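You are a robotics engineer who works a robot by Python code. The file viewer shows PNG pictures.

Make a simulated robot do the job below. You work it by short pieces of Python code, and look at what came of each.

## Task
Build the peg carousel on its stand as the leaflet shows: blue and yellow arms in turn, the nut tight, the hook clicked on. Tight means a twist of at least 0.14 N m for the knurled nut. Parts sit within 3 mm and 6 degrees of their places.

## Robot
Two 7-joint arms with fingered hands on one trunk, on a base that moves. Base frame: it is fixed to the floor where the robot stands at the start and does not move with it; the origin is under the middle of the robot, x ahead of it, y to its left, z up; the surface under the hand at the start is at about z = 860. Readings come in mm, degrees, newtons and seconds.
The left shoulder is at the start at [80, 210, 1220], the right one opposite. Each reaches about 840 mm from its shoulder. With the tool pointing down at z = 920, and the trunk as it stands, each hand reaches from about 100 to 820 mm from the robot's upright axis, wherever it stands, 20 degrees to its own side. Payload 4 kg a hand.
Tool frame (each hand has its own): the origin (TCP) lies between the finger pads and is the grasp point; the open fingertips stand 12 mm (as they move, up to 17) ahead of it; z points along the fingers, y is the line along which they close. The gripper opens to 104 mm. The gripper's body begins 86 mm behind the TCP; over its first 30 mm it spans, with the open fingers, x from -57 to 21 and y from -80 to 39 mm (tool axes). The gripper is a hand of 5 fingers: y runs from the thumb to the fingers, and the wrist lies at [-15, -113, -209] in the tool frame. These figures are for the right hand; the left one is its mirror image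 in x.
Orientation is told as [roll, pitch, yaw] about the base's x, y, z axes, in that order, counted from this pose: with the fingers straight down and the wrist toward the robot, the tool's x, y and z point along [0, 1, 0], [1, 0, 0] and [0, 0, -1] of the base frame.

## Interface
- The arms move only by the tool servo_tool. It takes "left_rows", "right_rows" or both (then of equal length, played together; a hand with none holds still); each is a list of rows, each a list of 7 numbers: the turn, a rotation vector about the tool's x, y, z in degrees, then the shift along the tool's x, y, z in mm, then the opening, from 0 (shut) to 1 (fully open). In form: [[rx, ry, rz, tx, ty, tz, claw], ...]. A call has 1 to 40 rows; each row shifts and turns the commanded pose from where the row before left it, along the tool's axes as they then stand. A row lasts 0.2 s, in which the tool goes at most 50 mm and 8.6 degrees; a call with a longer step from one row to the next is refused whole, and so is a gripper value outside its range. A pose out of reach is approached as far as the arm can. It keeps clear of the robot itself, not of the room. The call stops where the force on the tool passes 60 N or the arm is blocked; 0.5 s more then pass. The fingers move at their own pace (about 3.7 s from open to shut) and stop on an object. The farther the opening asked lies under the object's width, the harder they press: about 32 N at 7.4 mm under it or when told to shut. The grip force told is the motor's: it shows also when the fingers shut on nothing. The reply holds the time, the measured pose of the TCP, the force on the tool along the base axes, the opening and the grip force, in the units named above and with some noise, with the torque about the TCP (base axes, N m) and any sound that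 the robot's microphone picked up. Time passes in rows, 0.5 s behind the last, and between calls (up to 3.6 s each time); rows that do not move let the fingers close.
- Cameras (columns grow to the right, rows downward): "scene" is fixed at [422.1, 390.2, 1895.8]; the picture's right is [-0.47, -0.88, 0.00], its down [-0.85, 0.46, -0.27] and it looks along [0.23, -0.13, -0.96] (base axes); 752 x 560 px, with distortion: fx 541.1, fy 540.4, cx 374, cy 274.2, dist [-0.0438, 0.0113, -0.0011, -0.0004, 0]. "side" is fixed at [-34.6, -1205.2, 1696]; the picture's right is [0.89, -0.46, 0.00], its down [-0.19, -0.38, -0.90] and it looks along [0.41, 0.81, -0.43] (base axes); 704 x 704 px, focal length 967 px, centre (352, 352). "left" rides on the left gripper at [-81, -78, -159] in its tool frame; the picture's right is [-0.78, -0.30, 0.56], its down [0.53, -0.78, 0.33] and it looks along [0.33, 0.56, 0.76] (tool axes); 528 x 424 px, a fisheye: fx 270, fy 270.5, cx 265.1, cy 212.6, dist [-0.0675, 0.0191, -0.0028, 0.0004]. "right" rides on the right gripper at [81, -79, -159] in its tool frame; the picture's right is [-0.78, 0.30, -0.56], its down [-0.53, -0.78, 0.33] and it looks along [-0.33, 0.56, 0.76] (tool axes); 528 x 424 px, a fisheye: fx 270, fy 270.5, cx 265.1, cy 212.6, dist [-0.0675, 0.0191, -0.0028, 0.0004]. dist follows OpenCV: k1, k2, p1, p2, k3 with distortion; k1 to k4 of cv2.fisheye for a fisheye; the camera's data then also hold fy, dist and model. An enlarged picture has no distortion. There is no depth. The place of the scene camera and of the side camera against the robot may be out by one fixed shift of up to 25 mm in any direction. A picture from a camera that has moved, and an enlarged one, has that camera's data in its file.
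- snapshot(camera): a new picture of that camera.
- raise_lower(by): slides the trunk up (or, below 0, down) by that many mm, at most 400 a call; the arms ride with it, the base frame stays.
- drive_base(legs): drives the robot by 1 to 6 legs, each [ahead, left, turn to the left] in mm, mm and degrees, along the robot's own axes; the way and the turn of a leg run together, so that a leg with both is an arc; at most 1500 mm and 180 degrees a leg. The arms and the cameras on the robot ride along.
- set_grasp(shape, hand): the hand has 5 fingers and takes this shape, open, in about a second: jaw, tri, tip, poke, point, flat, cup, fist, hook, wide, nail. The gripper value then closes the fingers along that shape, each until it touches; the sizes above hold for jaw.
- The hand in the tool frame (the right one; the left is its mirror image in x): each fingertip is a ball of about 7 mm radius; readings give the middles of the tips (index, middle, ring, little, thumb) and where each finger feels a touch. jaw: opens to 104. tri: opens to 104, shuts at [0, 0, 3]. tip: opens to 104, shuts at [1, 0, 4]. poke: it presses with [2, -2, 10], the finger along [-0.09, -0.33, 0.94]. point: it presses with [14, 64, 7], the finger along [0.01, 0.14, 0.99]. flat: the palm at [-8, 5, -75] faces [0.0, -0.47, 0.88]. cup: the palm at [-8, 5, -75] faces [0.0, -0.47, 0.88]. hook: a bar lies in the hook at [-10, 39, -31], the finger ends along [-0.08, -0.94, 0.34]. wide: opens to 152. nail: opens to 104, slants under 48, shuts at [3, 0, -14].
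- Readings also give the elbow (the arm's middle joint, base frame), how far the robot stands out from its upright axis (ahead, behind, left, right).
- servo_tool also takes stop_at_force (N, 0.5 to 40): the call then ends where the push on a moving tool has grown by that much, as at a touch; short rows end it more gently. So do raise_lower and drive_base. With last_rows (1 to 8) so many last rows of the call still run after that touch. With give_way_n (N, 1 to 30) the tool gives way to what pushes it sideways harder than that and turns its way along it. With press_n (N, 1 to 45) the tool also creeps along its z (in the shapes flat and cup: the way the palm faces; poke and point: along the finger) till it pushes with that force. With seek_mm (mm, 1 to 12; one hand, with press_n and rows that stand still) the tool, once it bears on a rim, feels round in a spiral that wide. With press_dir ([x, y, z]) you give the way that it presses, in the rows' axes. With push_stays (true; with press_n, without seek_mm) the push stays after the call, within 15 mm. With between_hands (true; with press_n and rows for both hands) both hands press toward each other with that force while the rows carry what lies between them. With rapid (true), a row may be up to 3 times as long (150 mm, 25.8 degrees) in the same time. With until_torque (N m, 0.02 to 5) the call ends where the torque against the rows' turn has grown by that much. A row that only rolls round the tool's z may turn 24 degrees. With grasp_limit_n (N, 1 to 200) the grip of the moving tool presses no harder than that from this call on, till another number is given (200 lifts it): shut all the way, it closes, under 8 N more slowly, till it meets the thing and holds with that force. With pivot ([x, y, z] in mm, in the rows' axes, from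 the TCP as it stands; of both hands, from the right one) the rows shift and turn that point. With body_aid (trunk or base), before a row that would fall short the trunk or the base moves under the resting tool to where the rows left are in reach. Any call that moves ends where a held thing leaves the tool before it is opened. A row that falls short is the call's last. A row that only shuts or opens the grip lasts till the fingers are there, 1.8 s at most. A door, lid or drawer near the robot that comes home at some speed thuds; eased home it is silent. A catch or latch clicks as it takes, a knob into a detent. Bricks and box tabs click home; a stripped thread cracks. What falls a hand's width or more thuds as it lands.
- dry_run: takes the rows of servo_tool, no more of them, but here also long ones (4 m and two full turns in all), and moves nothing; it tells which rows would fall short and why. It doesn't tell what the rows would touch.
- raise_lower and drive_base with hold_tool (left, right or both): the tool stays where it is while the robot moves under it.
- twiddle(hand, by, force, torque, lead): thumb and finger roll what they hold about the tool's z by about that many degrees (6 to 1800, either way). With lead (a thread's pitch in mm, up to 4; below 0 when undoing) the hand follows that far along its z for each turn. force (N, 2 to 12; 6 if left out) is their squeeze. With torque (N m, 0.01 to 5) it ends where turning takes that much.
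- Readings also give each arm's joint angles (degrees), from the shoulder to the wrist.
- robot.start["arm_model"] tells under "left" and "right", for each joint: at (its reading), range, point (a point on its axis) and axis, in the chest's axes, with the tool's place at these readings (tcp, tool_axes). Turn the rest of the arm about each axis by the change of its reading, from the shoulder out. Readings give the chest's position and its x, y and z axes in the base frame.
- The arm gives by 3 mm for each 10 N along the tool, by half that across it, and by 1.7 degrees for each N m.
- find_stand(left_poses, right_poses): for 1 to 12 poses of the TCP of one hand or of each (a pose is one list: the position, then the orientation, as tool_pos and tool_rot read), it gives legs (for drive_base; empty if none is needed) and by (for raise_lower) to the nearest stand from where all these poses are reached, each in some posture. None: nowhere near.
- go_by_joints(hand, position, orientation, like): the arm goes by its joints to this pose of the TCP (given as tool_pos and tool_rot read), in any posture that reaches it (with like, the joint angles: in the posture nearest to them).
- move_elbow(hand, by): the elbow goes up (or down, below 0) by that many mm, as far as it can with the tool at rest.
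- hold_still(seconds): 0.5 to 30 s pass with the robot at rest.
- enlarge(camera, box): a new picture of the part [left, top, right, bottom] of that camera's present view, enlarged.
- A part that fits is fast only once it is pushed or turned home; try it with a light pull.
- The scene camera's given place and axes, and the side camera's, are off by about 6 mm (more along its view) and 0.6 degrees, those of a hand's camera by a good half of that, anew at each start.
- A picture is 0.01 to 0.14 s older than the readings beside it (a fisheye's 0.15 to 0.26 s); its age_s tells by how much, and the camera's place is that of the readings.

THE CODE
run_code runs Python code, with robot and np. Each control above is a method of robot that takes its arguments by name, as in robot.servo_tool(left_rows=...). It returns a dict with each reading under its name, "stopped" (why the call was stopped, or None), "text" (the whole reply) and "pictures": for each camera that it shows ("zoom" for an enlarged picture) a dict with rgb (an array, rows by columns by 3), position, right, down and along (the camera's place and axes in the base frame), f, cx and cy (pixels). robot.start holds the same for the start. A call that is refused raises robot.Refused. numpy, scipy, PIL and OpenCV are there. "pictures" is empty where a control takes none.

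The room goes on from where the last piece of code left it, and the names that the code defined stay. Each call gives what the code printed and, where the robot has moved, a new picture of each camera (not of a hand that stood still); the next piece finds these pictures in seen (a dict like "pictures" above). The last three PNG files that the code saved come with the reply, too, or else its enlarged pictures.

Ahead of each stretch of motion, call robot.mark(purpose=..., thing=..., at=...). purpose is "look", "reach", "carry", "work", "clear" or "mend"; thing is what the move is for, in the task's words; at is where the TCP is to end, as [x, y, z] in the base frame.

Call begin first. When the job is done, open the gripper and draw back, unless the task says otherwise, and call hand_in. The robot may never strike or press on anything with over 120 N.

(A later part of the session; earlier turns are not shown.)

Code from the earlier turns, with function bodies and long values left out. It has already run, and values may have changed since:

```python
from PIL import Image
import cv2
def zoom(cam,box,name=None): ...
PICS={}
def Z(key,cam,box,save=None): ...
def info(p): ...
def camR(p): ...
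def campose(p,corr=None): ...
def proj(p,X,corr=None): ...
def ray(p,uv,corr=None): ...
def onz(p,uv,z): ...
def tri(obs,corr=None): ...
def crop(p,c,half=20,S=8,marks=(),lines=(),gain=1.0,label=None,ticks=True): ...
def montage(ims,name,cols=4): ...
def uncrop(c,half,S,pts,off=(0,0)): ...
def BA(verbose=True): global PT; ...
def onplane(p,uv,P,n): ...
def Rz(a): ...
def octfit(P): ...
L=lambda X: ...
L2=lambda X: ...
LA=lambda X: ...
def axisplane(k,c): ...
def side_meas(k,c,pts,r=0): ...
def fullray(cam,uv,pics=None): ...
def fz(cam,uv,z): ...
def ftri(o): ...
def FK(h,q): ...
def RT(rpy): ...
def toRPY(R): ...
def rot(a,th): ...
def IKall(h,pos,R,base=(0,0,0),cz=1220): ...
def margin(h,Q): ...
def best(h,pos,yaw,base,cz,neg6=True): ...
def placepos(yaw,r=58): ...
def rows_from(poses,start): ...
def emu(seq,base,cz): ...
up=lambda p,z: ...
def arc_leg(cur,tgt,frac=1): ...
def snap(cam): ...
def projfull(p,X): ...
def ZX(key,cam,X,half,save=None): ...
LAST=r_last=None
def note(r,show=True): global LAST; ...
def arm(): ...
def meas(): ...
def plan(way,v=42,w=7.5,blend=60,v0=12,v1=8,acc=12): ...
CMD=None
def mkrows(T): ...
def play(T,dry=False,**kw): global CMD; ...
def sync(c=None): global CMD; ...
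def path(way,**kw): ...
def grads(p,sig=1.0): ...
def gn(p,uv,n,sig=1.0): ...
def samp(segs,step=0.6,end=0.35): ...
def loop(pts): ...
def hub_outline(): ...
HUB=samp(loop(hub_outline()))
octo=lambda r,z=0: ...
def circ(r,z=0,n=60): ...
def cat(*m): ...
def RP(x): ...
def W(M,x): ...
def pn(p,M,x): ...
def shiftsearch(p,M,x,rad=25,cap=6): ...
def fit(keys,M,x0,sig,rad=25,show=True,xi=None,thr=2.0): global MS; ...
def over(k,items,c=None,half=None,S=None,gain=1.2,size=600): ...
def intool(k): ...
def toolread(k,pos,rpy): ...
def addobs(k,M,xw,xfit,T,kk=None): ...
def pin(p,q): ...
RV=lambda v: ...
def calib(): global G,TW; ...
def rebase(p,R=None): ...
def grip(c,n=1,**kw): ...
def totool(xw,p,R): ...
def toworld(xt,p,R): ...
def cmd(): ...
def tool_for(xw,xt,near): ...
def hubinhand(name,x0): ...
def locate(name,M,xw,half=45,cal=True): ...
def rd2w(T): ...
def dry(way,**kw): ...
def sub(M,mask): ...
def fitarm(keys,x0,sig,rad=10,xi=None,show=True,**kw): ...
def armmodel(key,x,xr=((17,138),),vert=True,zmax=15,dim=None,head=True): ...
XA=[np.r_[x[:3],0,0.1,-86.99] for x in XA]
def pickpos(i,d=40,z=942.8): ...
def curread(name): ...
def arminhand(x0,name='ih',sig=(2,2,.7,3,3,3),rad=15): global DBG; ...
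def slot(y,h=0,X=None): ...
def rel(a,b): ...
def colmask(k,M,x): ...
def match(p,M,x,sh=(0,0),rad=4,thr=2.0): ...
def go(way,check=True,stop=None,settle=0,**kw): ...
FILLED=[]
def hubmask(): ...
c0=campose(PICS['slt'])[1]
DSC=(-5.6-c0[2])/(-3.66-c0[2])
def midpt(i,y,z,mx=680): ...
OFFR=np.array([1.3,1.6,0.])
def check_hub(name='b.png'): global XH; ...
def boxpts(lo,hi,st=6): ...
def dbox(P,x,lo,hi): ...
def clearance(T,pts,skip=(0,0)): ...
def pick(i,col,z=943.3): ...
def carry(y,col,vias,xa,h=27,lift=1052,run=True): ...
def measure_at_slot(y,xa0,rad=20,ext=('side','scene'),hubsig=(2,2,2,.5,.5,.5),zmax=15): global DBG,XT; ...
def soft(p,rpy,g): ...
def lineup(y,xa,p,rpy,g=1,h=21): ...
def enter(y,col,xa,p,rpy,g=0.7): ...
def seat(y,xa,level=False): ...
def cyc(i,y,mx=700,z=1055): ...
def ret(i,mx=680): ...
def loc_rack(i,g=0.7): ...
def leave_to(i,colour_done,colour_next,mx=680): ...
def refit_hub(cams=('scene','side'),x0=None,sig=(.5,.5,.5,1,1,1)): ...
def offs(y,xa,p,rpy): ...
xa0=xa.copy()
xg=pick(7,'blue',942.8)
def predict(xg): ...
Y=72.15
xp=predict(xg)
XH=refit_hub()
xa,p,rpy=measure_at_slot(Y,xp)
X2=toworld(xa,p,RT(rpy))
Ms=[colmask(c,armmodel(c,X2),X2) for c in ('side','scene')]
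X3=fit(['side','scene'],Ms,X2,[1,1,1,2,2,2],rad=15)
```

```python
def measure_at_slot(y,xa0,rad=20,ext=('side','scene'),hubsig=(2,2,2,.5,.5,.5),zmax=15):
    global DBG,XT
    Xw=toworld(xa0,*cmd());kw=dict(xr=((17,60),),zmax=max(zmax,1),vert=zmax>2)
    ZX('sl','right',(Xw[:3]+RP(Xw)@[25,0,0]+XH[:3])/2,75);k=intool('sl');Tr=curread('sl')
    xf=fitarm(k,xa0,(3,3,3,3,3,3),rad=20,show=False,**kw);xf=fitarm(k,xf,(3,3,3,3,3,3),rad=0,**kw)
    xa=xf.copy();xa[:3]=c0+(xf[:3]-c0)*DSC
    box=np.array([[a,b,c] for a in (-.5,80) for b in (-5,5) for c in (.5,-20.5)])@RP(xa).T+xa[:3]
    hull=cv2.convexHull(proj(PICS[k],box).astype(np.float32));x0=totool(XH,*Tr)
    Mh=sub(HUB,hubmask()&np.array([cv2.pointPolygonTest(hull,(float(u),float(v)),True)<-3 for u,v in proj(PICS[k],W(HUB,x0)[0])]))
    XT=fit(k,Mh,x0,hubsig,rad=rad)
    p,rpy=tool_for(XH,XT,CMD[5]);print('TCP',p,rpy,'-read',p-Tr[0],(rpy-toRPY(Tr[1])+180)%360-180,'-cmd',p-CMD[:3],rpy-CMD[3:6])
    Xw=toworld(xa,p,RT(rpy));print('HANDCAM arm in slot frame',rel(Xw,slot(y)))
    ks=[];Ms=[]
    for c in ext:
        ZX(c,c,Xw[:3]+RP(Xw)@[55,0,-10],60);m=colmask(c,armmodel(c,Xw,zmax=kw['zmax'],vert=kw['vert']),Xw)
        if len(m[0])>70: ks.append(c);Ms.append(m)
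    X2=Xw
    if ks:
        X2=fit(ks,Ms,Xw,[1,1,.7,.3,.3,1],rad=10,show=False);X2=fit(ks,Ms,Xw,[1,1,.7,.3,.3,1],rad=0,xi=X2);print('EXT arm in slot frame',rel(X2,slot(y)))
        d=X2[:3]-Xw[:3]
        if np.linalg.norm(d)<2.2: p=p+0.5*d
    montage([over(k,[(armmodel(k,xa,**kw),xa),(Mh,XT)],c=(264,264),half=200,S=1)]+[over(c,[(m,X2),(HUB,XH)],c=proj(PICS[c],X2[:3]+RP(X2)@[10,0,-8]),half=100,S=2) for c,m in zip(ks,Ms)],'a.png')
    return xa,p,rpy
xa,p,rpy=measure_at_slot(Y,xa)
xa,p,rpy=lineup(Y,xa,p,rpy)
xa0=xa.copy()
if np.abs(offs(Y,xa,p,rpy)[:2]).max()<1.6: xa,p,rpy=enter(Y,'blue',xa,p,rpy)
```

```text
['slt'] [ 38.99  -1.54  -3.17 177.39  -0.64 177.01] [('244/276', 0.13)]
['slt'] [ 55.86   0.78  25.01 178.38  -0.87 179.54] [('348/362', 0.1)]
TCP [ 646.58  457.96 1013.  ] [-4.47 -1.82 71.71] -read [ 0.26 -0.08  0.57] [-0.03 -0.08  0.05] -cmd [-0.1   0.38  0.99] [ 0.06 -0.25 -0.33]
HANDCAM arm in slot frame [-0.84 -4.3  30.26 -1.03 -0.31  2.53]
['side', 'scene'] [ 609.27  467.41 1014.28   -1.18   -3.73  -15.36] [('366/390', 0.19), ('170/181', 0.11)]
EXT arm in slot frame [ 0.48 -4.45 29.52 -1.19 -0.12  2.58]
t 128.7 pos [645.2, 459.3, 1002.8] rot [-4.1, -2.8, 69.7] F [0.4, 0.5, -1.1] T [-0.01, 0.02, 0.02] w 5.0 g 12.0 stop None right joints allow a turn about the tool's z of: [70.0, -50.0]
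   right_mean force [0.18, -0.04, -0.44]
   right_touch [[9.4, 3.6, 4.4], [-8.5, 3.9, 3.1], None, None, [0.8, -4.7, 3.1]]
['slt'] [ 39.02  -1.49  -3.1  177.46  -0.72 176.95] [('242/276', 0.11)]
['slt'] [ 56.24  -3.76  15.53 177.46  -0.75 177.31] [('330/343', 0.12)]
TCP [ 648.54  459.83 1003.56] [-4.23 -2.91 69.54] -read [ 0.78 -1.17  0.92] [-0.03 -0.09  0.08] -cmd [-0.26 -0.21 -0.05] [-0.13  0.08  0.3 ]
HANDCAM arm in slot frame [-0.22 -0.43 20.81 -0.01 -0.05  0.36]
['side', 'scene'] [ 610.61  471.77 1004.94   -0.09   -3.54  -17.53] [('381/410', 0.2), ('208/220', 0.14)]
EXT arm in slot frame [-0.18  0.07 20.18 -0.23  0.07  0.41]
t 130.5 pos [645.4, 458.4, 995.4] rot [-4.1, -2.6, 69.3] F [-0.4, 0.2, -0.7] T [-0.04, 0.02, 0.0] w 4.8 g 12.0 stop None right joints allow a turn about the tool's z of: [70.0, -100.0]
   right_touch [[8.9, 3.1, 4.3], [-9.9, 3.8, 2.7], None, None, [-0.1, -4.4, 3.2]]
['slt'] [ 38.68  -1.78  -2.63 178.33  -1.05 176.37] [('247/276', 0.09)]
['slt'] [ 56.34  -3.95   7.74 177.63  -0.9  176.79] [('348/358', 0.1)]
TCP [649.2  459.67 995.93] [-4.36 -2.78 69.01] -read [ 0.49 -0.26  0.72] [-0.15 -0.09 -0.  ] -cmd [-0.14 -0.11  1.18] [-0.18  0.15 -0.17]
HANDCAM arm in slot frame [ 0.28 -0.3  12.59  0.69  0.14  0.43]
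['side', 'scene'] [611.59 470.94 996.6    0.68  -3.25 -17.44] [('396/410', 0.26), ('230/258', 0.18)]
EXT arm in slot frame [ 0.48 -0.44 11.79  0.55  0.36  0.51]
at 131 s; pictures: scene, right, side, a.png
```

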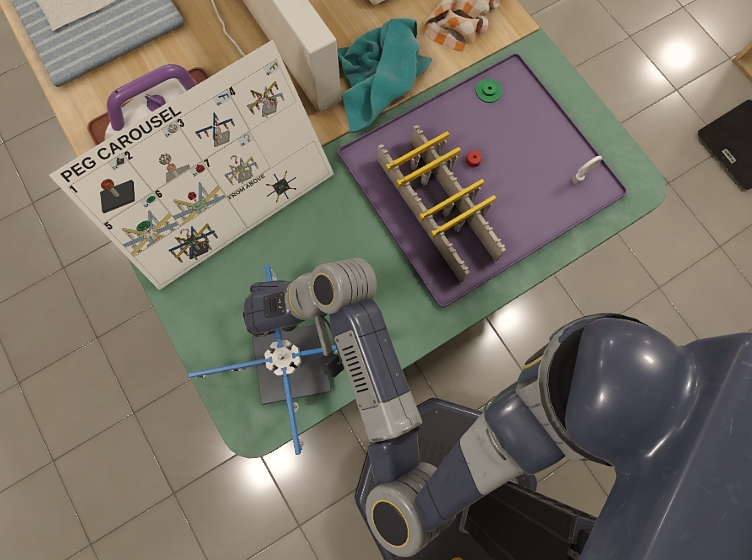

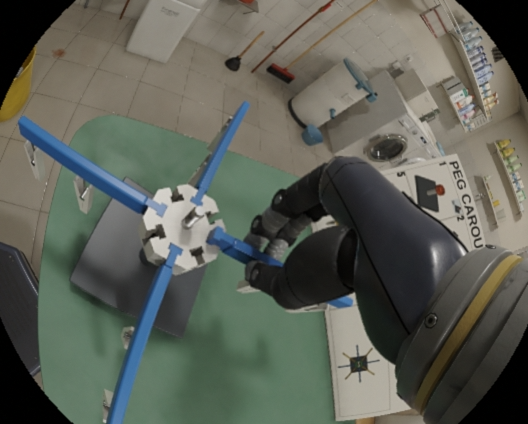

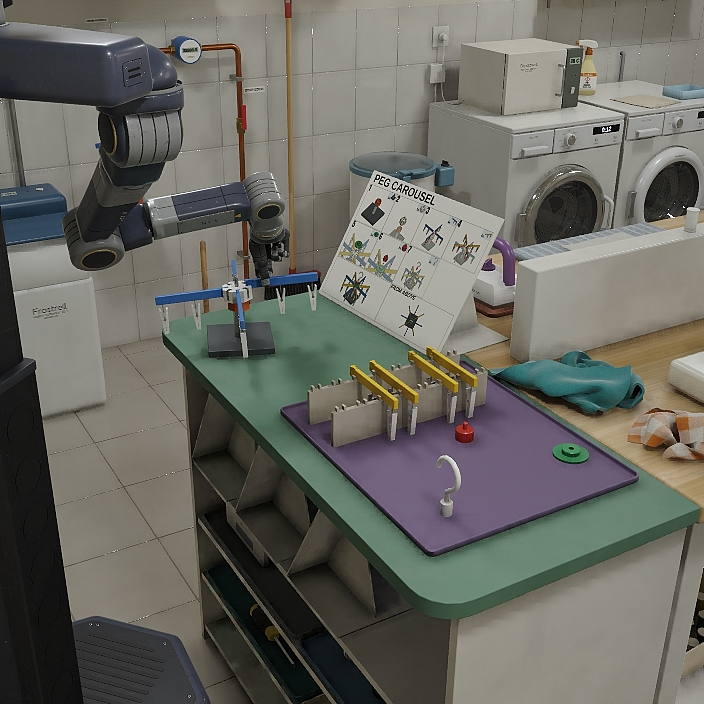

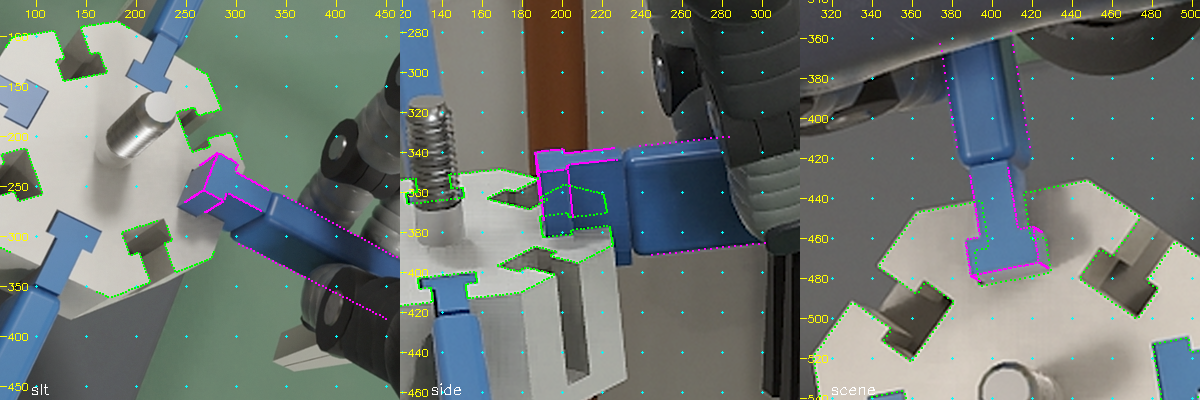

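```python
XH0=np.array([598.08,475.98,982.88,0.17,-0.03,-17.85])
soft(p,rpy,0.5)
seat(Y,xa0,True)
for a,b in (((2,27.15,700,1060),(6,207.15,740,1085)),((6,207.15,740,1085),(2,27.15,700,1060)),((2,-62.85,690,1085),(6,117.15,740,1085)),((6,117.15,740,1085),(2,-62.85,690,1085))):
    print(a,b,dry(ret(a[0])+cyc(*a)+cyc(*b)[:-1])[:150])
```

```text
t 133.3 pos [649.4, 458.6, 976.7] rot [-0.7, -2.7, 69.5] F [0.1, 1.3, 1.9] T [0.01, 0.02, 0.05] w 4.8 g 11.9 stop None right joints allow a turn about the tool's z of: [70.0, -60.0]
   right_mean force [0.0, 0.56, 1.28]
   right_touch [[8.3, 3.0, 3.9], [-9.8, 3.3, 3.1], None, None, [0.4, -4.0, 3.2]]
['scene', 'side'] [598.55 475.72 983.03   0.14   0.63 -17.52] [('443/445', 0.15), ('428/445', 0.12)]
(2, 27.15, 700, 1060) (6, 207.15, 740, 1085) every row is in reach
(6, 207.15, 740, 1085) (2, 27.15, 700, 1060) every row is in reach
(2, -62.85, 690, 1085) (6, 117.15, 740, 1085) every row is in reach
(6, 117.15, 740, 1085) (2, -62.85, 690, 1085) every row is in reach
at 133 s; pictures: scene, right, side, a.png
```

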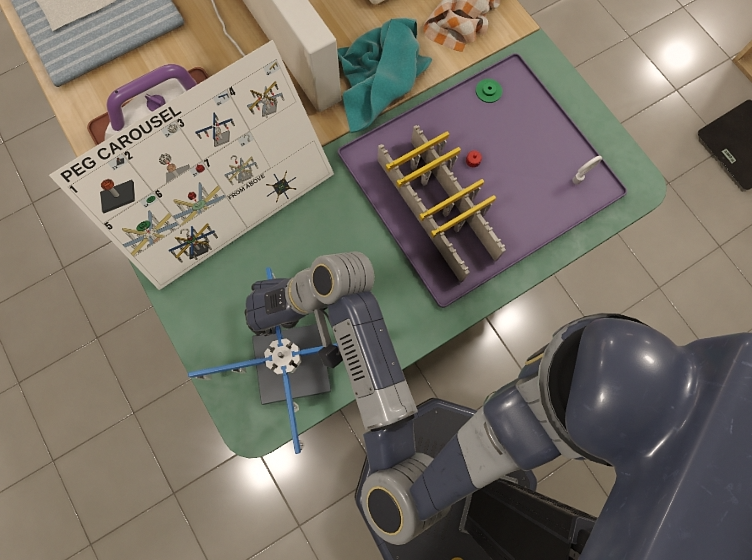

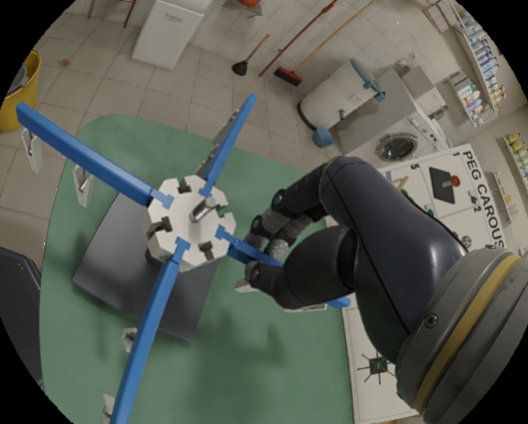

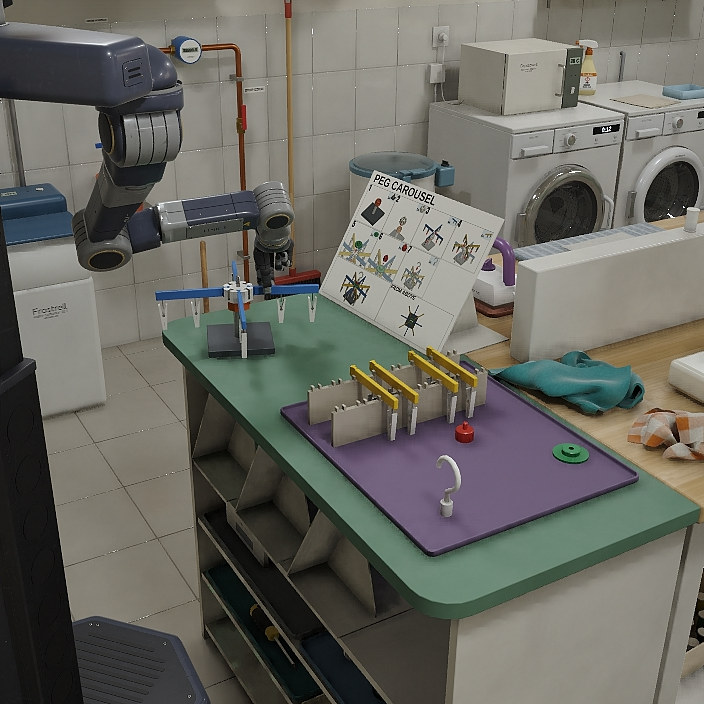

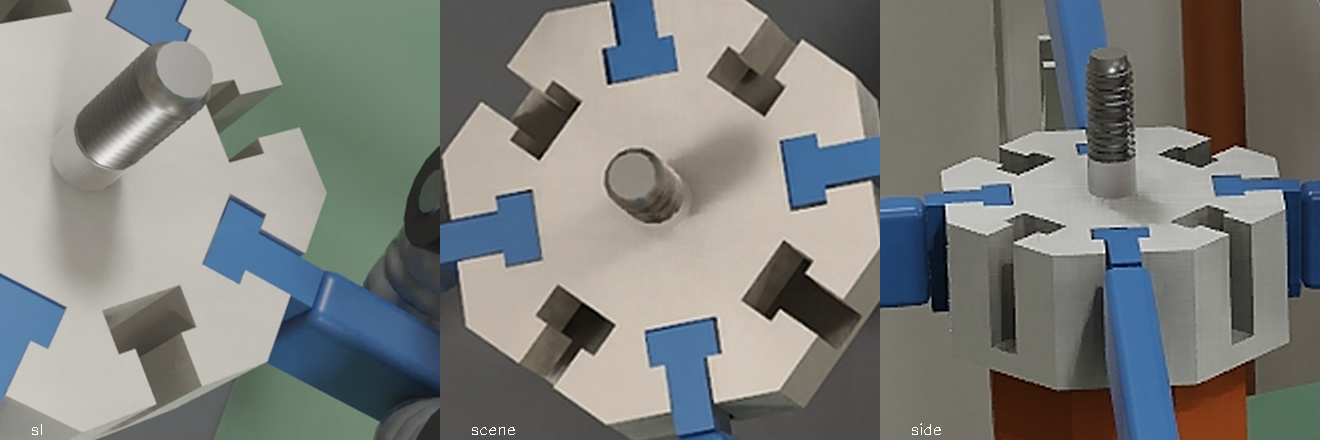

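```python
FILLED.append(Y);XH=XH0.copy()
def pickpos(i,d=42,z=942.8): return np.r_[(XA[i][:3]+RP(XA[i])[:,0]*d)[:2],z]
leave_to(6,'blue','yellow')
xg=pick(6,'yellow',942.6)
Y=207.15;xp=predict(xg);print(xp)
carry(Y,'yellow',[(725,420,1092,125)],xp,h=28)
XH=refit_hub()
xa,p,rpy=measure_at_slot(Y,xp)
```

```text
t 134.8 pos [649.5, 458.5, 976.3] rot [-0.7, -2.7, 69.5] F [-0.6, 0.7, 0.1] T [0.05, -0.01, -0.02] w 17.6 g 0.1 stop None right joints allow a turn about the tool's z of: [70.0, -60.0]
   right_mean force [0.16, 0.0, 0.56]
t 139.2 pos [838.0, 97.1, 963.5] rot [0.2, 0.3, 3.4] F [-0.3, -0.6, 0.6] T [0.0, -0.01, 0.01] w 16.1 g 0.0 stop None right joints allow a turn about the tool's z of: [150.0, -100.0]
   right_mean force [0.05, -0.08, -0.04]
q [17.9, 49.7, 84.6, 79.7, -17.3, -67.9, -62.1] elbow [551.2, 322.7, 1172.9] chest [153.3, 293.4, 1369.8] tips [[9.0, 15.0, 3.5], [-9.1, 15.1, 4.1], [-25.6, -7.4, -56.6], [-37.2, -7.5, -62.2], [-0.7, -16.2, 3.0]]
['rkt'] [  43.07   -1.15   20.31 -179.75   -0.01 -179.91] [('398/412', 0.21)]
TCP [838.23  98.82 966.12] [0.09 0.25 3.1 ] -read [-0.92  0.33  3.14] -cmd [ 1.37 -1.03  2.12]
t 140.8 pos [835.5, 97.2, 941.5] rot [-0.1, -0.1, 3.3] F [0.1, 0.2, 0.0] T [-0.04, -0.01, 0.01] w 16.1 g 0.1 stop None right joints allow a turn about the tool's z of: [140.0, -100.0]
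t 142.3 pos [835.4, 97.5, 941.6] rot [-0.1, -0.1, 3.3] F [0.7, 0.1, 0.2] T [-0.03, 0.0, 0.0] w 4.0 g 12.1 stop None right joints allow a turn about the tool's z of: [140.0, -100.0]
   right_mean force [-0.08, 0.03, 0.26]
   right_touch [[8.7, 3.8, 3.6], [-8.4, 3.2, 3.4], None, None, [-0.3, -3.8, 3.0]]
['iht'] [ 42.38   1.63  -3.31 176.86  -0.6  179.65] [('243/276', 0.12)]
[ 42.83   0.9   -5.76 176.86  -1.   179.65]
36 {'hub': (9, 36.0), 'stud': (13, 34.0), 'placed162': (11, 35.75), 'placed-107': (10, 36.0), 'placed72': (27, 20.5), 'rack5': (26, 3.0), 'rail': (15, 3.0)}
t 153.2 pos [566.4, 530.0, 1004.6] rot [-1.1, -3.3, -153.3] F [-0.5, 0.2, 0.7] T [-0.01, 0.01, 0.0] w 4.0 g 11.5 stop None right joints allow a turn about the tool's z of: [220.0, -50.0]
   right_mean force [-0.09, -0.12, -0.3]
   right_touch [[9.1, 4.2, 3.3], [-8.8, 4.0, 2.8], None, None, [-0.6, -3.9, 3.4]]
q [19.1, 69.2, -87.0, 49.0, 103.1, -104.6, -130.3] elbow [618.7, 301.5, 1262.2] chest [153.8, 295.6, 1371.0] tips [[9.8, 9.4, 4.1], [-9.5, 9.4, 3.5], [-25.1, -4.3, -66.0], [-36.7, -6.3, -71.4], [0.3, -8.8, 3.4]]
['scene', 'side'] [598.18 475.83 982.87   0.13   0.   -17.09] [('342/372', 0.15), ('336/372', 0.1)]
['slt'] [ 41.9    1.65  -2.84 177.16  -1.55 179.19] [('250/276', 0.19)]
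['slt'] [  62.31   -2.15   21.12 -178.56    3.04  -46.43] [('318/339', 0.13)]
TCP [ 569.75  530.79 1005.33] [ -1.15  -3.11 206.48] -read [ 1.04 -0.81  1.31] [-0.04  0.12 -0.02] -cmd [-0.23  0.67 -1.59] [-0.07 -0.1  -0.32]
HANDCAM arm in slot frame [ 2.78  0.81 26.39  0.34  0.45 -0.59]
['side', 'scene'] [ 589.03  492.95 1010.79    0.69    0.15  117.27] [('270/301', 0.16), ('209/223', 0.26)]
EXT arm in slot frame [ 2.73  0.02 27.89  0.78  0.25 -0.64]
at 153 s; pictures: scene, right, side, a.png
```

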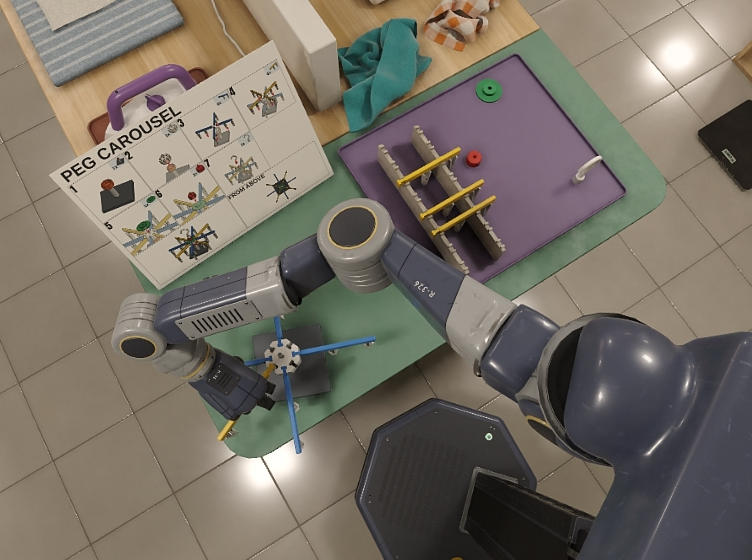

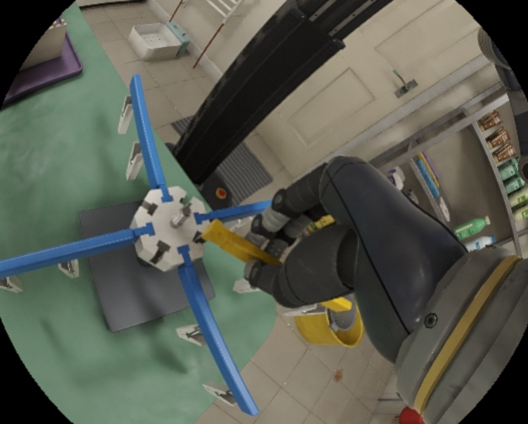

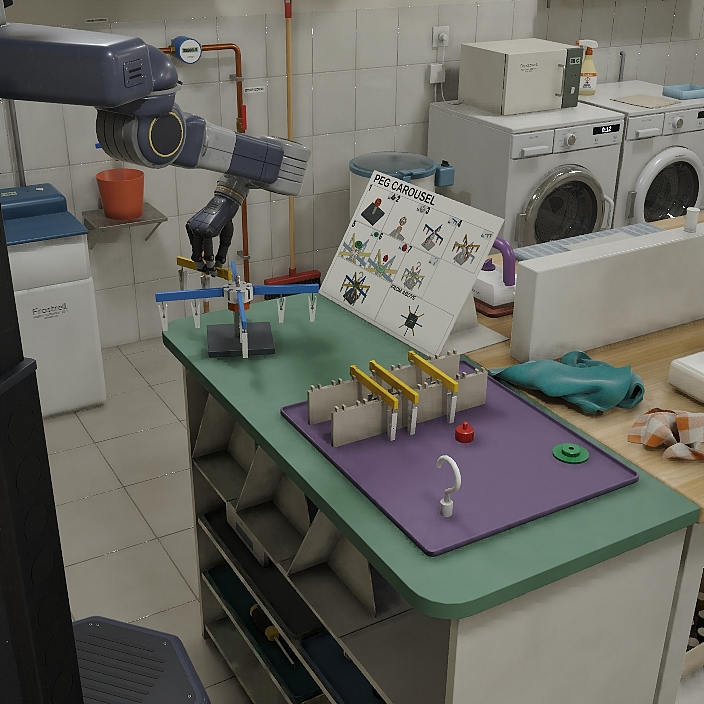

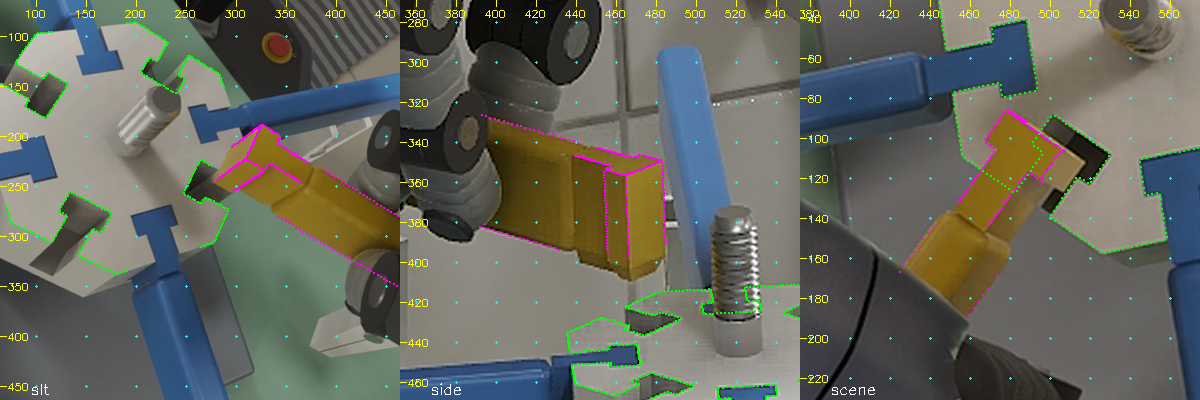

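```python
DSC=0.979
xa,p,rpy=measure_at_slot(Y,xa)
xa,p,rpy=lineup(Y,xa,p,rpy,g=0.9,h=22)
xa0=xa.copy()
if np.abs(offs(Y,xa,p,rpy)[:2]).max()<1.6: xa,p,rpy=enter(Y,'yellow',xa,p,rpy)
```

```text
['slt'] [ 41.91   1.63  -2.87 177.17  -1.56 179.18] [('248/276', 0.17)]
['slt'] [  62.31   -2.15   21.11 -178.55    3.04  -46.42] [('315/339', 0.12)]
TCP [ 569.74  530.79 1005.31] [ -1.14  -3.11 206.49] -read [ 1.02 -0.81  1.28] [-0.03  0.12 -0.01] -cmd [-0.25  0.66 -1.62] [-0.06 -0.11 -0.31]
HANDCAM arm in slot frame [ 2.44  0.09 27.6   0.35  0.47 -0.58]
['side', 'scene'] [ 589.08  493.   1010.78    0.7     0.12  117.29] [('315/343', 0.16), ('232/245', 0.27)]
EXT arm in slot frame [ 2.75 -0.04 27.87  0.8   0.22 -0.62]
t 154.5 pos [567.8, 527.1, 997.8] rot [-1.3, -2.7, -152.3] F [0.1, -0.2, 0.1] T [0.02, 0.01, 0.0] w 4.0 g 12.1 stop None right joints allow a turn about the tool's z of: [220.0, -50.0]
   right_mean force [-0.02, -0.23, -0.13]
   right_touch [[9.5, 4.0, 3.7], [-9.3, 3.5, 2.3], None, None, [0.4, -4.0, 2.7]]
['slt'] [ 41.84   1.67  -2.76 177.13  -1.53 179.17] [('246/276', 0.14)]
['slt'] [  59.14   -0.34   14.88 -179.29    2.83  -45.44] [('255/295', 0.12)]
TCP [571.4  528.07 999.38] [ -1.58  -2.42 207.49] -read [1.48 0.06 1.89] [-0.27  0.24  0.06] -cmd [ 0.82 -0.46 -0.67] [0.03 0.34 0.39]
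HANDCAM arm in slot frame [-0.72 -0.73 21.25 -0.38  0.01  0.4 ]
['side', 'scene'] [ 591.45  490.67 1003.85    0.08   -0.17  118.07] [('304/338', 0.21), ('233/239', 0.32)]
EXT arm in slot frame [-0.43 -1.04 20.95  0.17 -0.07  0.16]
t 156.3 pos [567.2, 527.1, 988.7] rot [-1.3, -2.7, -152.3] F [-0.1, 0.4, 0.1] T [-0.01, -0.02, 0.04] w 4.0 g 12.3 stop None right joints allow a turn about the tool's z of: [220.0, -50.0]
   right_touch [[8.9, 3.7, 4.9], [-9.9, 4.0, 3.2], None, None, [-0.2, -4.0, 3.0]]
['slt'] [ 41.83   1.81  -2.72 177.02  -1.73 179.17] [('239/276', 0.11)]
['slt'] [  59.6    -0.81    5.79 -178.96    2.72  -45.59] [('259/287', 0.14)]
TCP [570.44 528.43 989.99] [ -1.25  -2.58 207.33] -read [0.15 0.43 1.28] [ 0.02  0.09 -0.1 ] -cmd [-0.22 -0.08 -0.14] [0.33 0.22 0.25]
HANDCAM arm in slot frame [ 0.07  0.19 12.08 -0.32  0.54  0.27]
['side', 'scene'] [590.81 490.94 994.85   0.13  -0.1  118.01] [('304/342', 0.19), ('238/241', 0.28)]
EXT arm in slot frame [ 0.09 -0.58 11.95  0.22 -0.01  0.1 ]
at 156 s; pictures: scene, right, side, a.png
```

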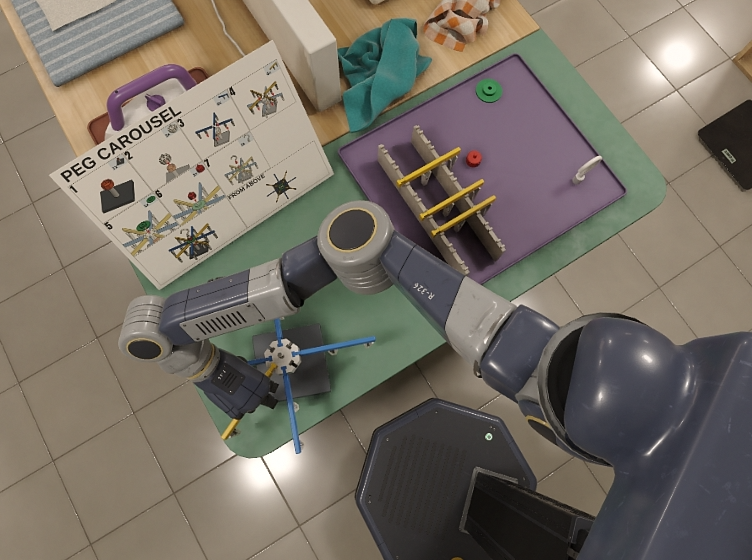

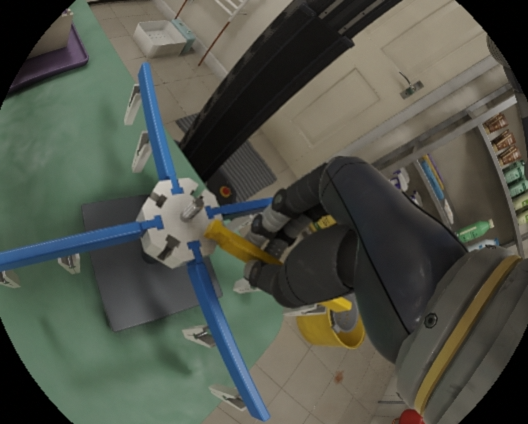

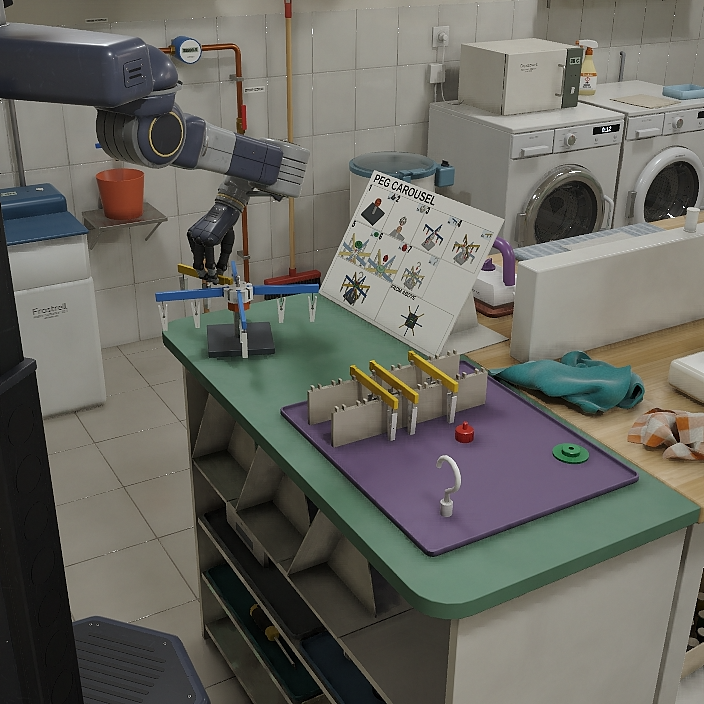

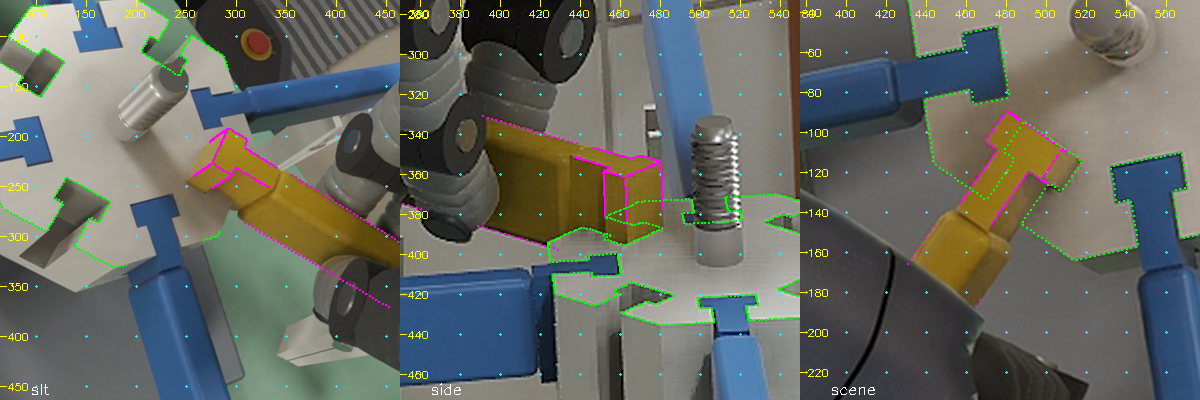

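```python
soft(p,rpy,0.5)
seat(Y,xa0)
```

```text
t 158.5 pos [566.9, 527.3, 976.6] rot [-1.3, -3.0, -152.7] F [0.4, -1.0, 0.8] T [-0.03, -0.03, 0.01] w 4.0 g 12.1 stop None right joints allow a turn about the tool's z of: [230.0, -50.0]
   right_mean force [-0.38, 0.01, 0.46]
   right_touch [[9.3, 4.4, 3.5], [-8.9, 4.1, 3.1], None, None, [-0.2, -4.3, 2.4]]
['scene', 'side'] [598.06 476.3  982.91   0.    -0.15 -17.36] [('369/372', 0.15), ('344/372', 0.13)]
at 159 s; pictures: scene, right, side, a.png
```

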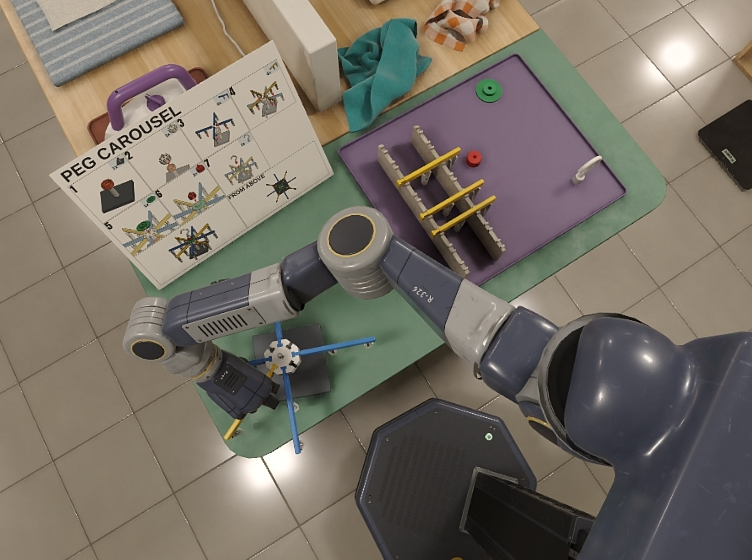

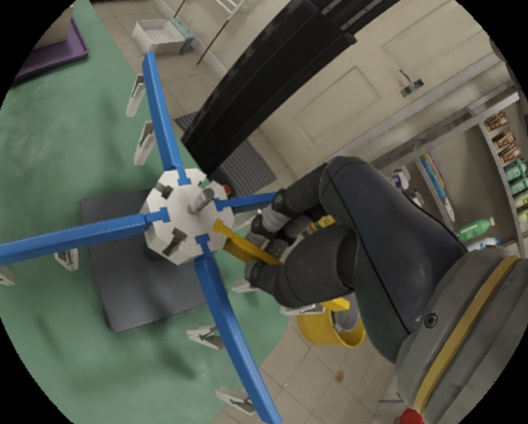

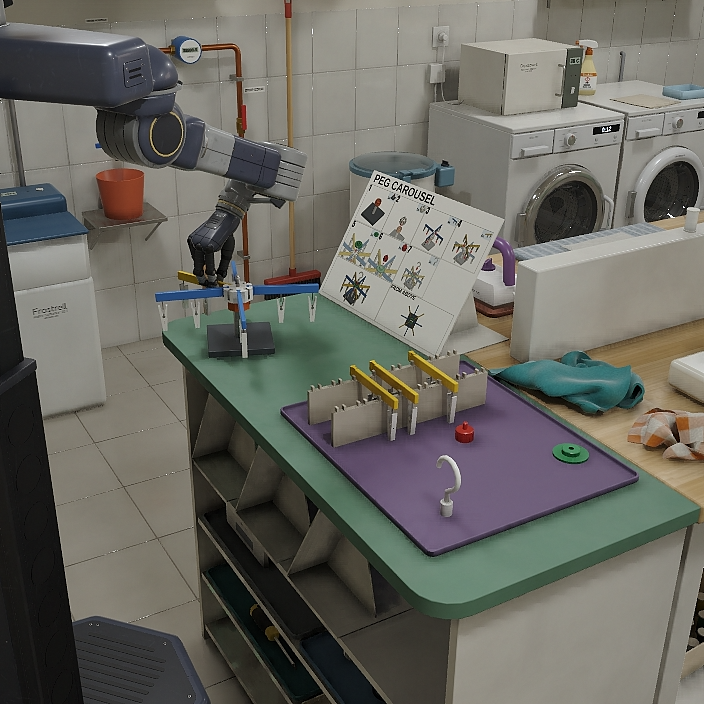

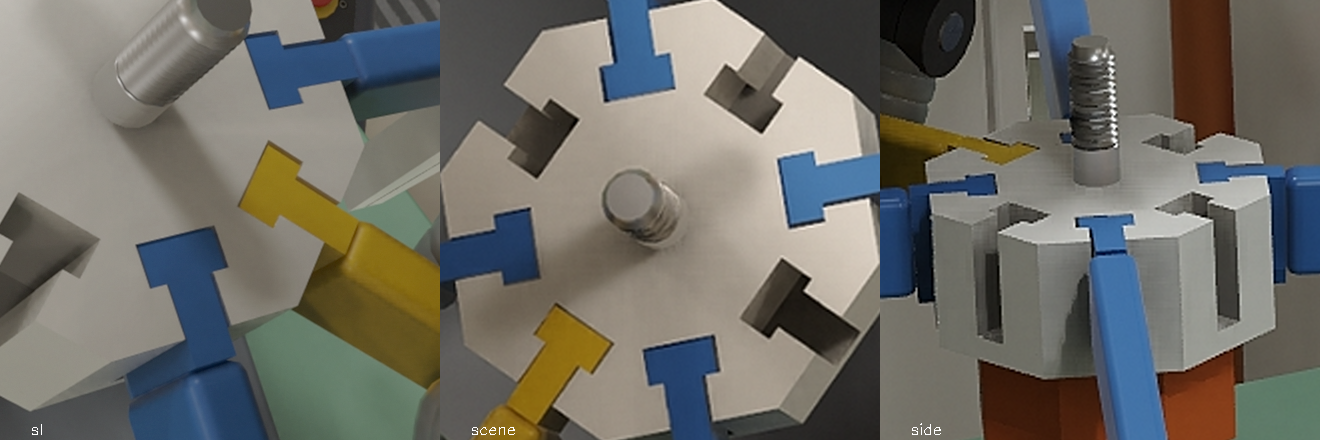

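```python
FILLED.append(Y)
def leave_to(i,colour_done,colour_next,mx=680):
    y=CMD[5]
    robot.mark(purpose='clear',thing=colour_done+' arm',at=[float(v) for v in up(CMD,1030)])
    grip(0.14)
    robot.mark(purpose='reach',thing=colour_next+' arm',at=[float(v) for v in pickpos(i)])
    off=0.7*(OFFR-(CMD[:3]-np.array(LAST['right_tool_pos'])))
    go([(up(CMD,1034),CMD[3:6],0.14),(midpt(i,y,1032,mx),(y+3)/2,0.14),(pickpos(i,z=1000)-off,3,0.14),(pickpos(i,z=964)-off,3,0.14)],v=45,w=8,blend=[22,150,28],v0=8,v1=3,acc=10,settle=2);arm()
    CMD[:3]+=off
    loc_rack(i)
leave_to(5,'yellow','yellow')
XH=refit_hub(('scene',),sig=(1,1,.3,1.5,1.5,1))
xg=pick(5,'yellow',942.6)
Y=27.15;xp=predict(xg);print(xp)
carry(Y,'yellow',[(700,285,1052,17)],xp,h=28)
XH=refit_hub()
xa,p,rpy=measure_at_slot(Y,xp)
```

```text
t 159.8 pos [566.8, 527.5, 976.5] rot [-1.5, -3.0, -152.6] F [-0.2, -0.5, -0.2] T [0.04, -0.02, -0.02] w 14.0 g 0.1 stop None right joints allow a turn about the tool's z of: [230.0, -50.0]
   right_mean force [0.01, -0.16, 0.12]
t 166.9 pos [795.7, 96.4, 963.1] rot [-0.2, 0.3, 3.3] F [-0.1, -0.6, 0.5] T [0.01, -0.02, 0.01] w 13.9 g 0.1 stop None right joints allow a turn about the tool's z of: [180.0, -150.0]
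   right_mean force [0.23, 0.04, 0.08]
q [87.7, 18.0, -27.9, 88.7, 19.5, -69.4, -17.9] elbow [404.3, 137.8, 1078.9] chest [152.6, 293.4, 1369.8] tips [[8.6, 13.7, 4.8], [-8.7, 13.7, 4.3], [-24.6, -7.1, -56.2], [-37.4, -8.3, -62.3], [0.7, -14.7, 3.6]]
['rkt'] [  42.78    1.62   19.23 -179.73   -0.42  180.  ] [('198/206', 0.15)]
TCP [796.53  96.61 963.03] [-0.32  0.27  3.01] -read [-1.24 -0.22 -0.52] -cmd [-0.38 -1.17 -0.97]
['scene'] [598.1  476.19 982.98   0.47  -0.5  -17.32] [('299/299', 0.1)]
t 168.2 pos [795.5, 95.2, 943.5] rot [-0.1, 0.3, 3.3] F [-0.5, -0.5, 0.5] T [-0.01, 0.0, 0.0] w 13.9 g 0.0 stop None right joints allow a turn about the tool's z of: [180.0, -130.0]
t 169.5 pos [795.6, 95.5, 943.4] rot [-0.2, 0.3, 3.4] F [0.5, 0.9, 0.0] T [0.02, 0.0, 0.03] w 3.8 g 12.0 stop None right joints allow a turn about the tool's z of: [180.0, -130.0]
   right_mean force [0.86, 0.27, 0.28]
   right_touch [[8.6, 3.7, 4.3], [-9.0, 2.9, 4.1], None, None, [-1.2, -5.5, 3.3]]
['iht'] [ 42.56   0.55  -0.67 179.5   -0.88 179.76] [('242/276', 0.1)]
[ 43.28  -0.81  -4.41 179.5   -1.   179.76]
17 {'hub': (7, 17.0), 'stud': (10, 15.0), 'placed-17': (8, 16.75), 'placed162': (28, 16.25), 'placed-107': (27, 16.25), 'placed72': (9, 17.0), 'rail': (14, 3.0)}
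t 174.6 pos [622.7, 422.7, 1008.6] rot [-1.0, -1.1, 27.8] F [0.2, -0.6, -0.4] T [0.03, 0.01, -0.01] w 4.3 g 12.1 stop None right joints allow a turn about the tool's z of: [60.0, -230.0]
   right_mean force [-0.08, -0.14, -0.46]
   right_touch [[8.4, 3.0, 3.6], [-8.6, 3.0, 4.3], None, None, [-0.8, -5.2, 2.7]]
q [53.6, -4.4, -49.8, 117.8, -11.7, -77.5, 10.3] elbow [316.6, 186.4, 1073.7] chest [153.5, 293.9, 1368.8] tips [[8.3, 7.9, 4.0], [-8.9, 7.9, 4.1], [-24.5, -5.3, -65.6], [-36.8, -5.4, -69.4], [-1.7, -10.5, 3.3]]
['scene', 'side'] [598.1  476.22 982.91   0.16  -0.13 -17.34] [('271/294', 0.14), ('217/294', 0.11)]
['slt'] [ 42.07   0.13  -3.74 178.95  -2.57 180.41] [('250/276', 0.14)]
['slt'] [  59.34   -0.92   24.95 -179.94   -1.36  134.82] [('245/246', 0.12)]
TCP [ 625.65  424.15 1008.89] [-0.98 -1.13 27.49] -read [-0.42 -0.47  0.89] [-0.02 -0.   -0.05] -cmd [1.09 0.32 2.33] [0.03 0.06 0.04]
HANDCAM arm in slot frame [-0.76 -1.17 32.14 -0.12  1.58 -0.56]
['side', 'scene'] [ 605.48  460.79 1012.92   -0.17    1.76  -62.68] [('298/325', 0.1), ('205/223', 0.2)]
EXT arm in slot frame [ 0.35 -0.51 30.02 -0.37  1.74 -0.35]
at 175 s; pictures: scene, right, side, a.png
```

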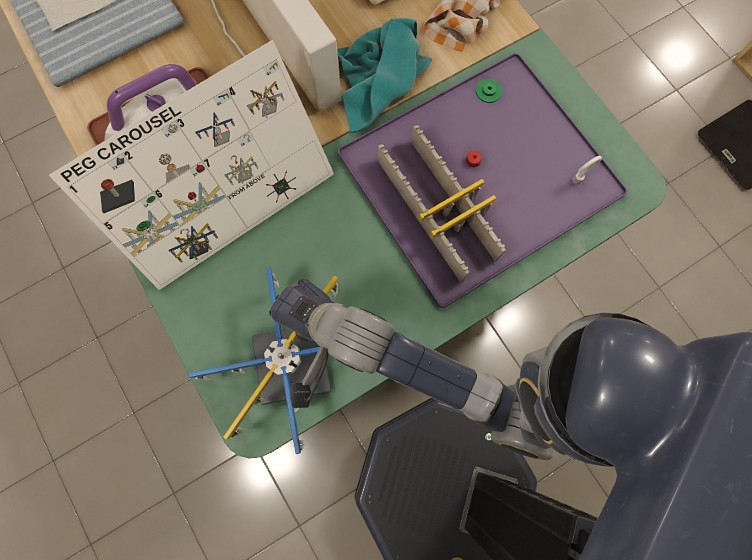

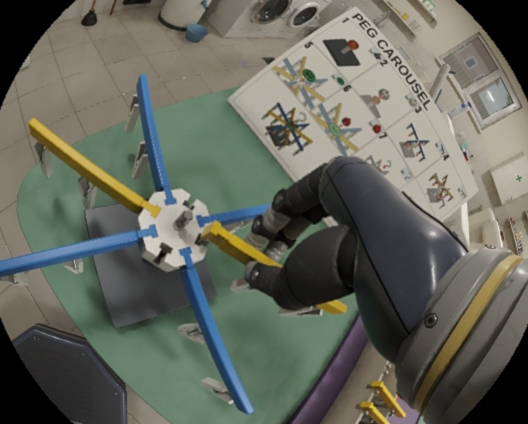

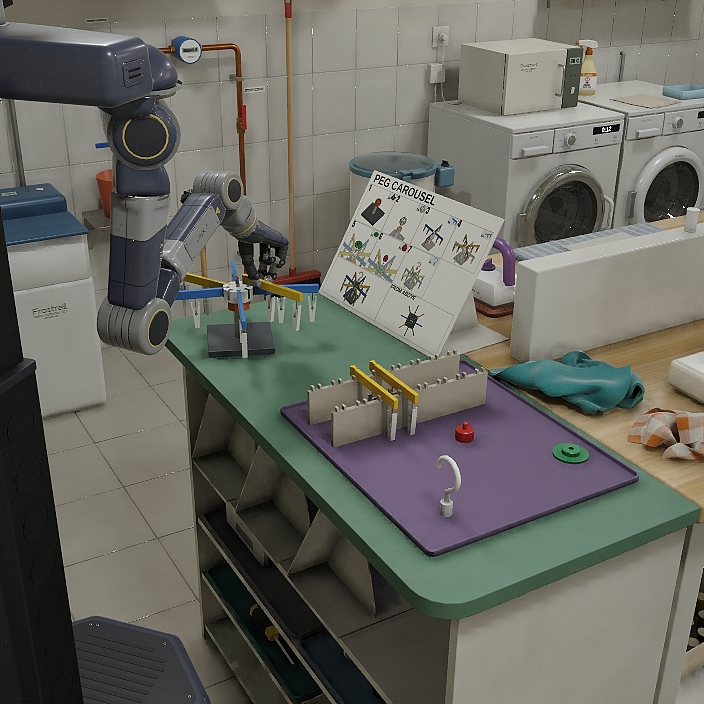

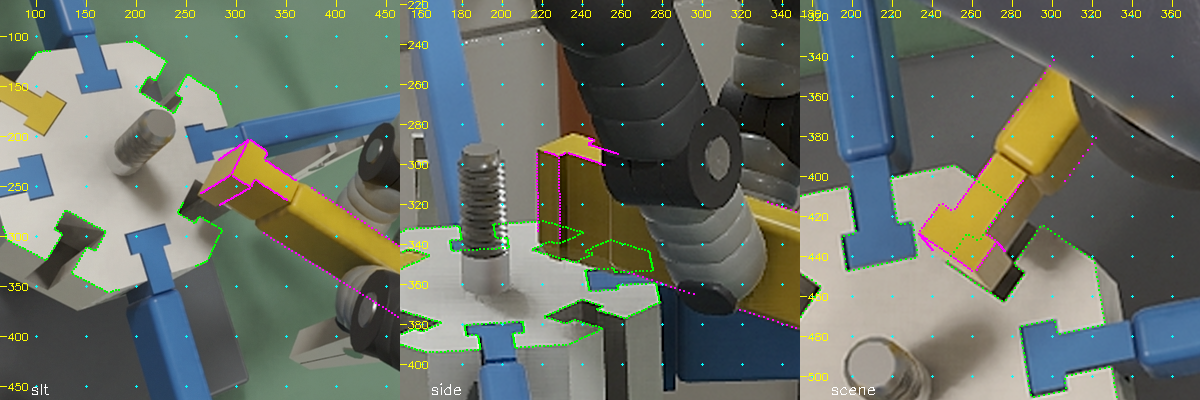

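```python
DSC=0.988
xa,p,rpy=measure_at_slot(Y,xa)
xa,p,rpy=lineup(Y,xa,p,rpy,g=0.9,h=22)
xa0=xa.copy()
def finish(y,col,xa,p,rpy):
    xa0=xa.copy()
    if np.abs(offs(y,xa,p,rpy)[:2]).max()>1.6: print('NOT LINED UP');return xa,p,rpy
    xa,p,rpy=enter(y,col,xa,p,rpy);o=offs(y,xa,p,rpy);Image.open('a.png').save('b.png')
    if LAST['stopped'] or o[2]>14.5 or np.abs(o[:2]).max()>1.2 or abs(o[4])>2: print('NOT IN');return xa,p,rpy
    soft(p,rpy,0.5);seat(y,xa0);print('seated');return xa,p,rpy
xa,p,rpy=finish(Y,'yellow',xa,p,rpy)
```

```text
['slt'] [ 42.08   0.1   -3.81 178.96  -2.6  180.4 ] [('251/276', 0.13)]
['slt'] [  59.34   -0.92   24.95 -179.95   -1.35  134.82] [('245/246', 0.13)]
TCP [ 625.65  424.15 1008.89] [-0.97 -1.13 27.49] -read [-0.42 -0.47  0.88] [-0.01  0.   -0.05] -cmd [1.09 0.32 2.33] [0.04 0.06 0.04]
HANDCAM arm in slot frame [-0.42 -0.47 30.86 -0.11  1.61 -0.55]
['side', 'scene'] [ 605.42  460.81 1012.92   -0.09    1.74  -62.69] [('339/365', 0.13), ('218/240', 0.16)]
EXT arm in slot frame [ 0.31 -0.56 30.01 -0.29  1.72 -0.36]
t 176.1 pos [623.8, 423.8, 1001.0] rot [-2.4, -1.4, 28.2] F [0.9, -0.6, -1.0] T [-0.01, -0.01, -0.03] w 4.3 g 12.1 stop None right joints allow a turn about the tool's z of: [60.0, -230.0]
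   right_mean force [0.14, -0.05, -0.01]
   right_touch [[8.1, 2.8, 3.7], [-9.5, 2.6, 4.1], None, None, [-1.6, -5.1, 3.4]]
['slt'] [ 42.04   0.19  -3.61 178.89  -2.66 180.37] [('257/276', 0.13)]
['slt'] [  59.97   -2.24   16.35 -179.25   -2.55  135.22] [('223/225', 0.09)]
TCP [ 627.41  424.69 1001.74] [-2.32 -1.46 27.93] -read [ 0.73 -0.19  0.78] [ 0.05 -0.06 -0.02] -cmd [0.7  0.58 0.51] [ 0.27 -0.24 -0.14]
HANDCAM arm in slot frame [-0.13  1.07 22.5   0.16  0.33 -0.1 ]
['side', 'scene'] [ 606.74  462.32 1004.92    0.15    0.42  -62.21] [('341/368', 0.13), ('224/237', 0.16)]
EXT arm in slot frame [-0.42  1.28 22.   -0.06  0.4   0.12]
t 177.9 pos [622.6, 423.7, 990.7] rot [-2.8, -0.9, 28.3] F [0.2, -0.3, -0.8] T [0.02, 0.01, -0.01] w 4.3 g 11.6 stop None right joints allow a turn about the tool's z of: [60.0, -230.0]
   right_touch [[7.2, 4.0, 2.4], [-8.9, 3.4, 4.4], None, None, [-0.9, -4.6, 2.7]]
['slt'] [ 41.77   0.41  -2.86 178.56  -3.09 179.85] [('257/276', 0.1)]
['slt'] [  59.54   -0.71    5.99 -178.6    -2.45  135.15] [('205/212', 0.09)]
TCP [626.26 424.16 991.72] [-2.71 -0.94 27.86] -read [ 0.36 -0.57  0.81] [ 0.03  0.01 -0.19] -cmd [-0.35  0.05  0.25] [-0.06  0.36 -0.17]
HANDCAM arm in slot frame [ 0.09  0.09 11.48 -0.71  0.36  0.35]
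['side', 'scene'] [605.73 461.46 994.4   -0.44   0.22 -62.01] [('332/362', 0.13), ('250/259', 0.14)]
EXT arm in slot frame [-0.12 -0.06 11.49 -0.65  0.21  0.33]
t 180.1 pos [622.7, 424.1, 978.1] rot [-2.6, -0.9, 28.1] F [-0.3, -0.3, 2.1] T [0.02, 0.0, -0.01] w 4.4 g 12.2 stop None right joints allow a turn about the tool's z of: [60.0, -230.0]
   right_mean force [0.22, -0.78, 1.61]
   right_touch [[7.6, 3.0, 2.5], [-9.3, 2.6, 4.1], None, None, [-0.4, -5.5, 2.7]]
['scene', 'side'] [598.11 476.02 982.94   0.36   0.12 -16.73] [('293/294', 0.18), ('221/294', 0.16)]
seated
at 180 s; pictures: scene, right, side, b.png, a.png
```

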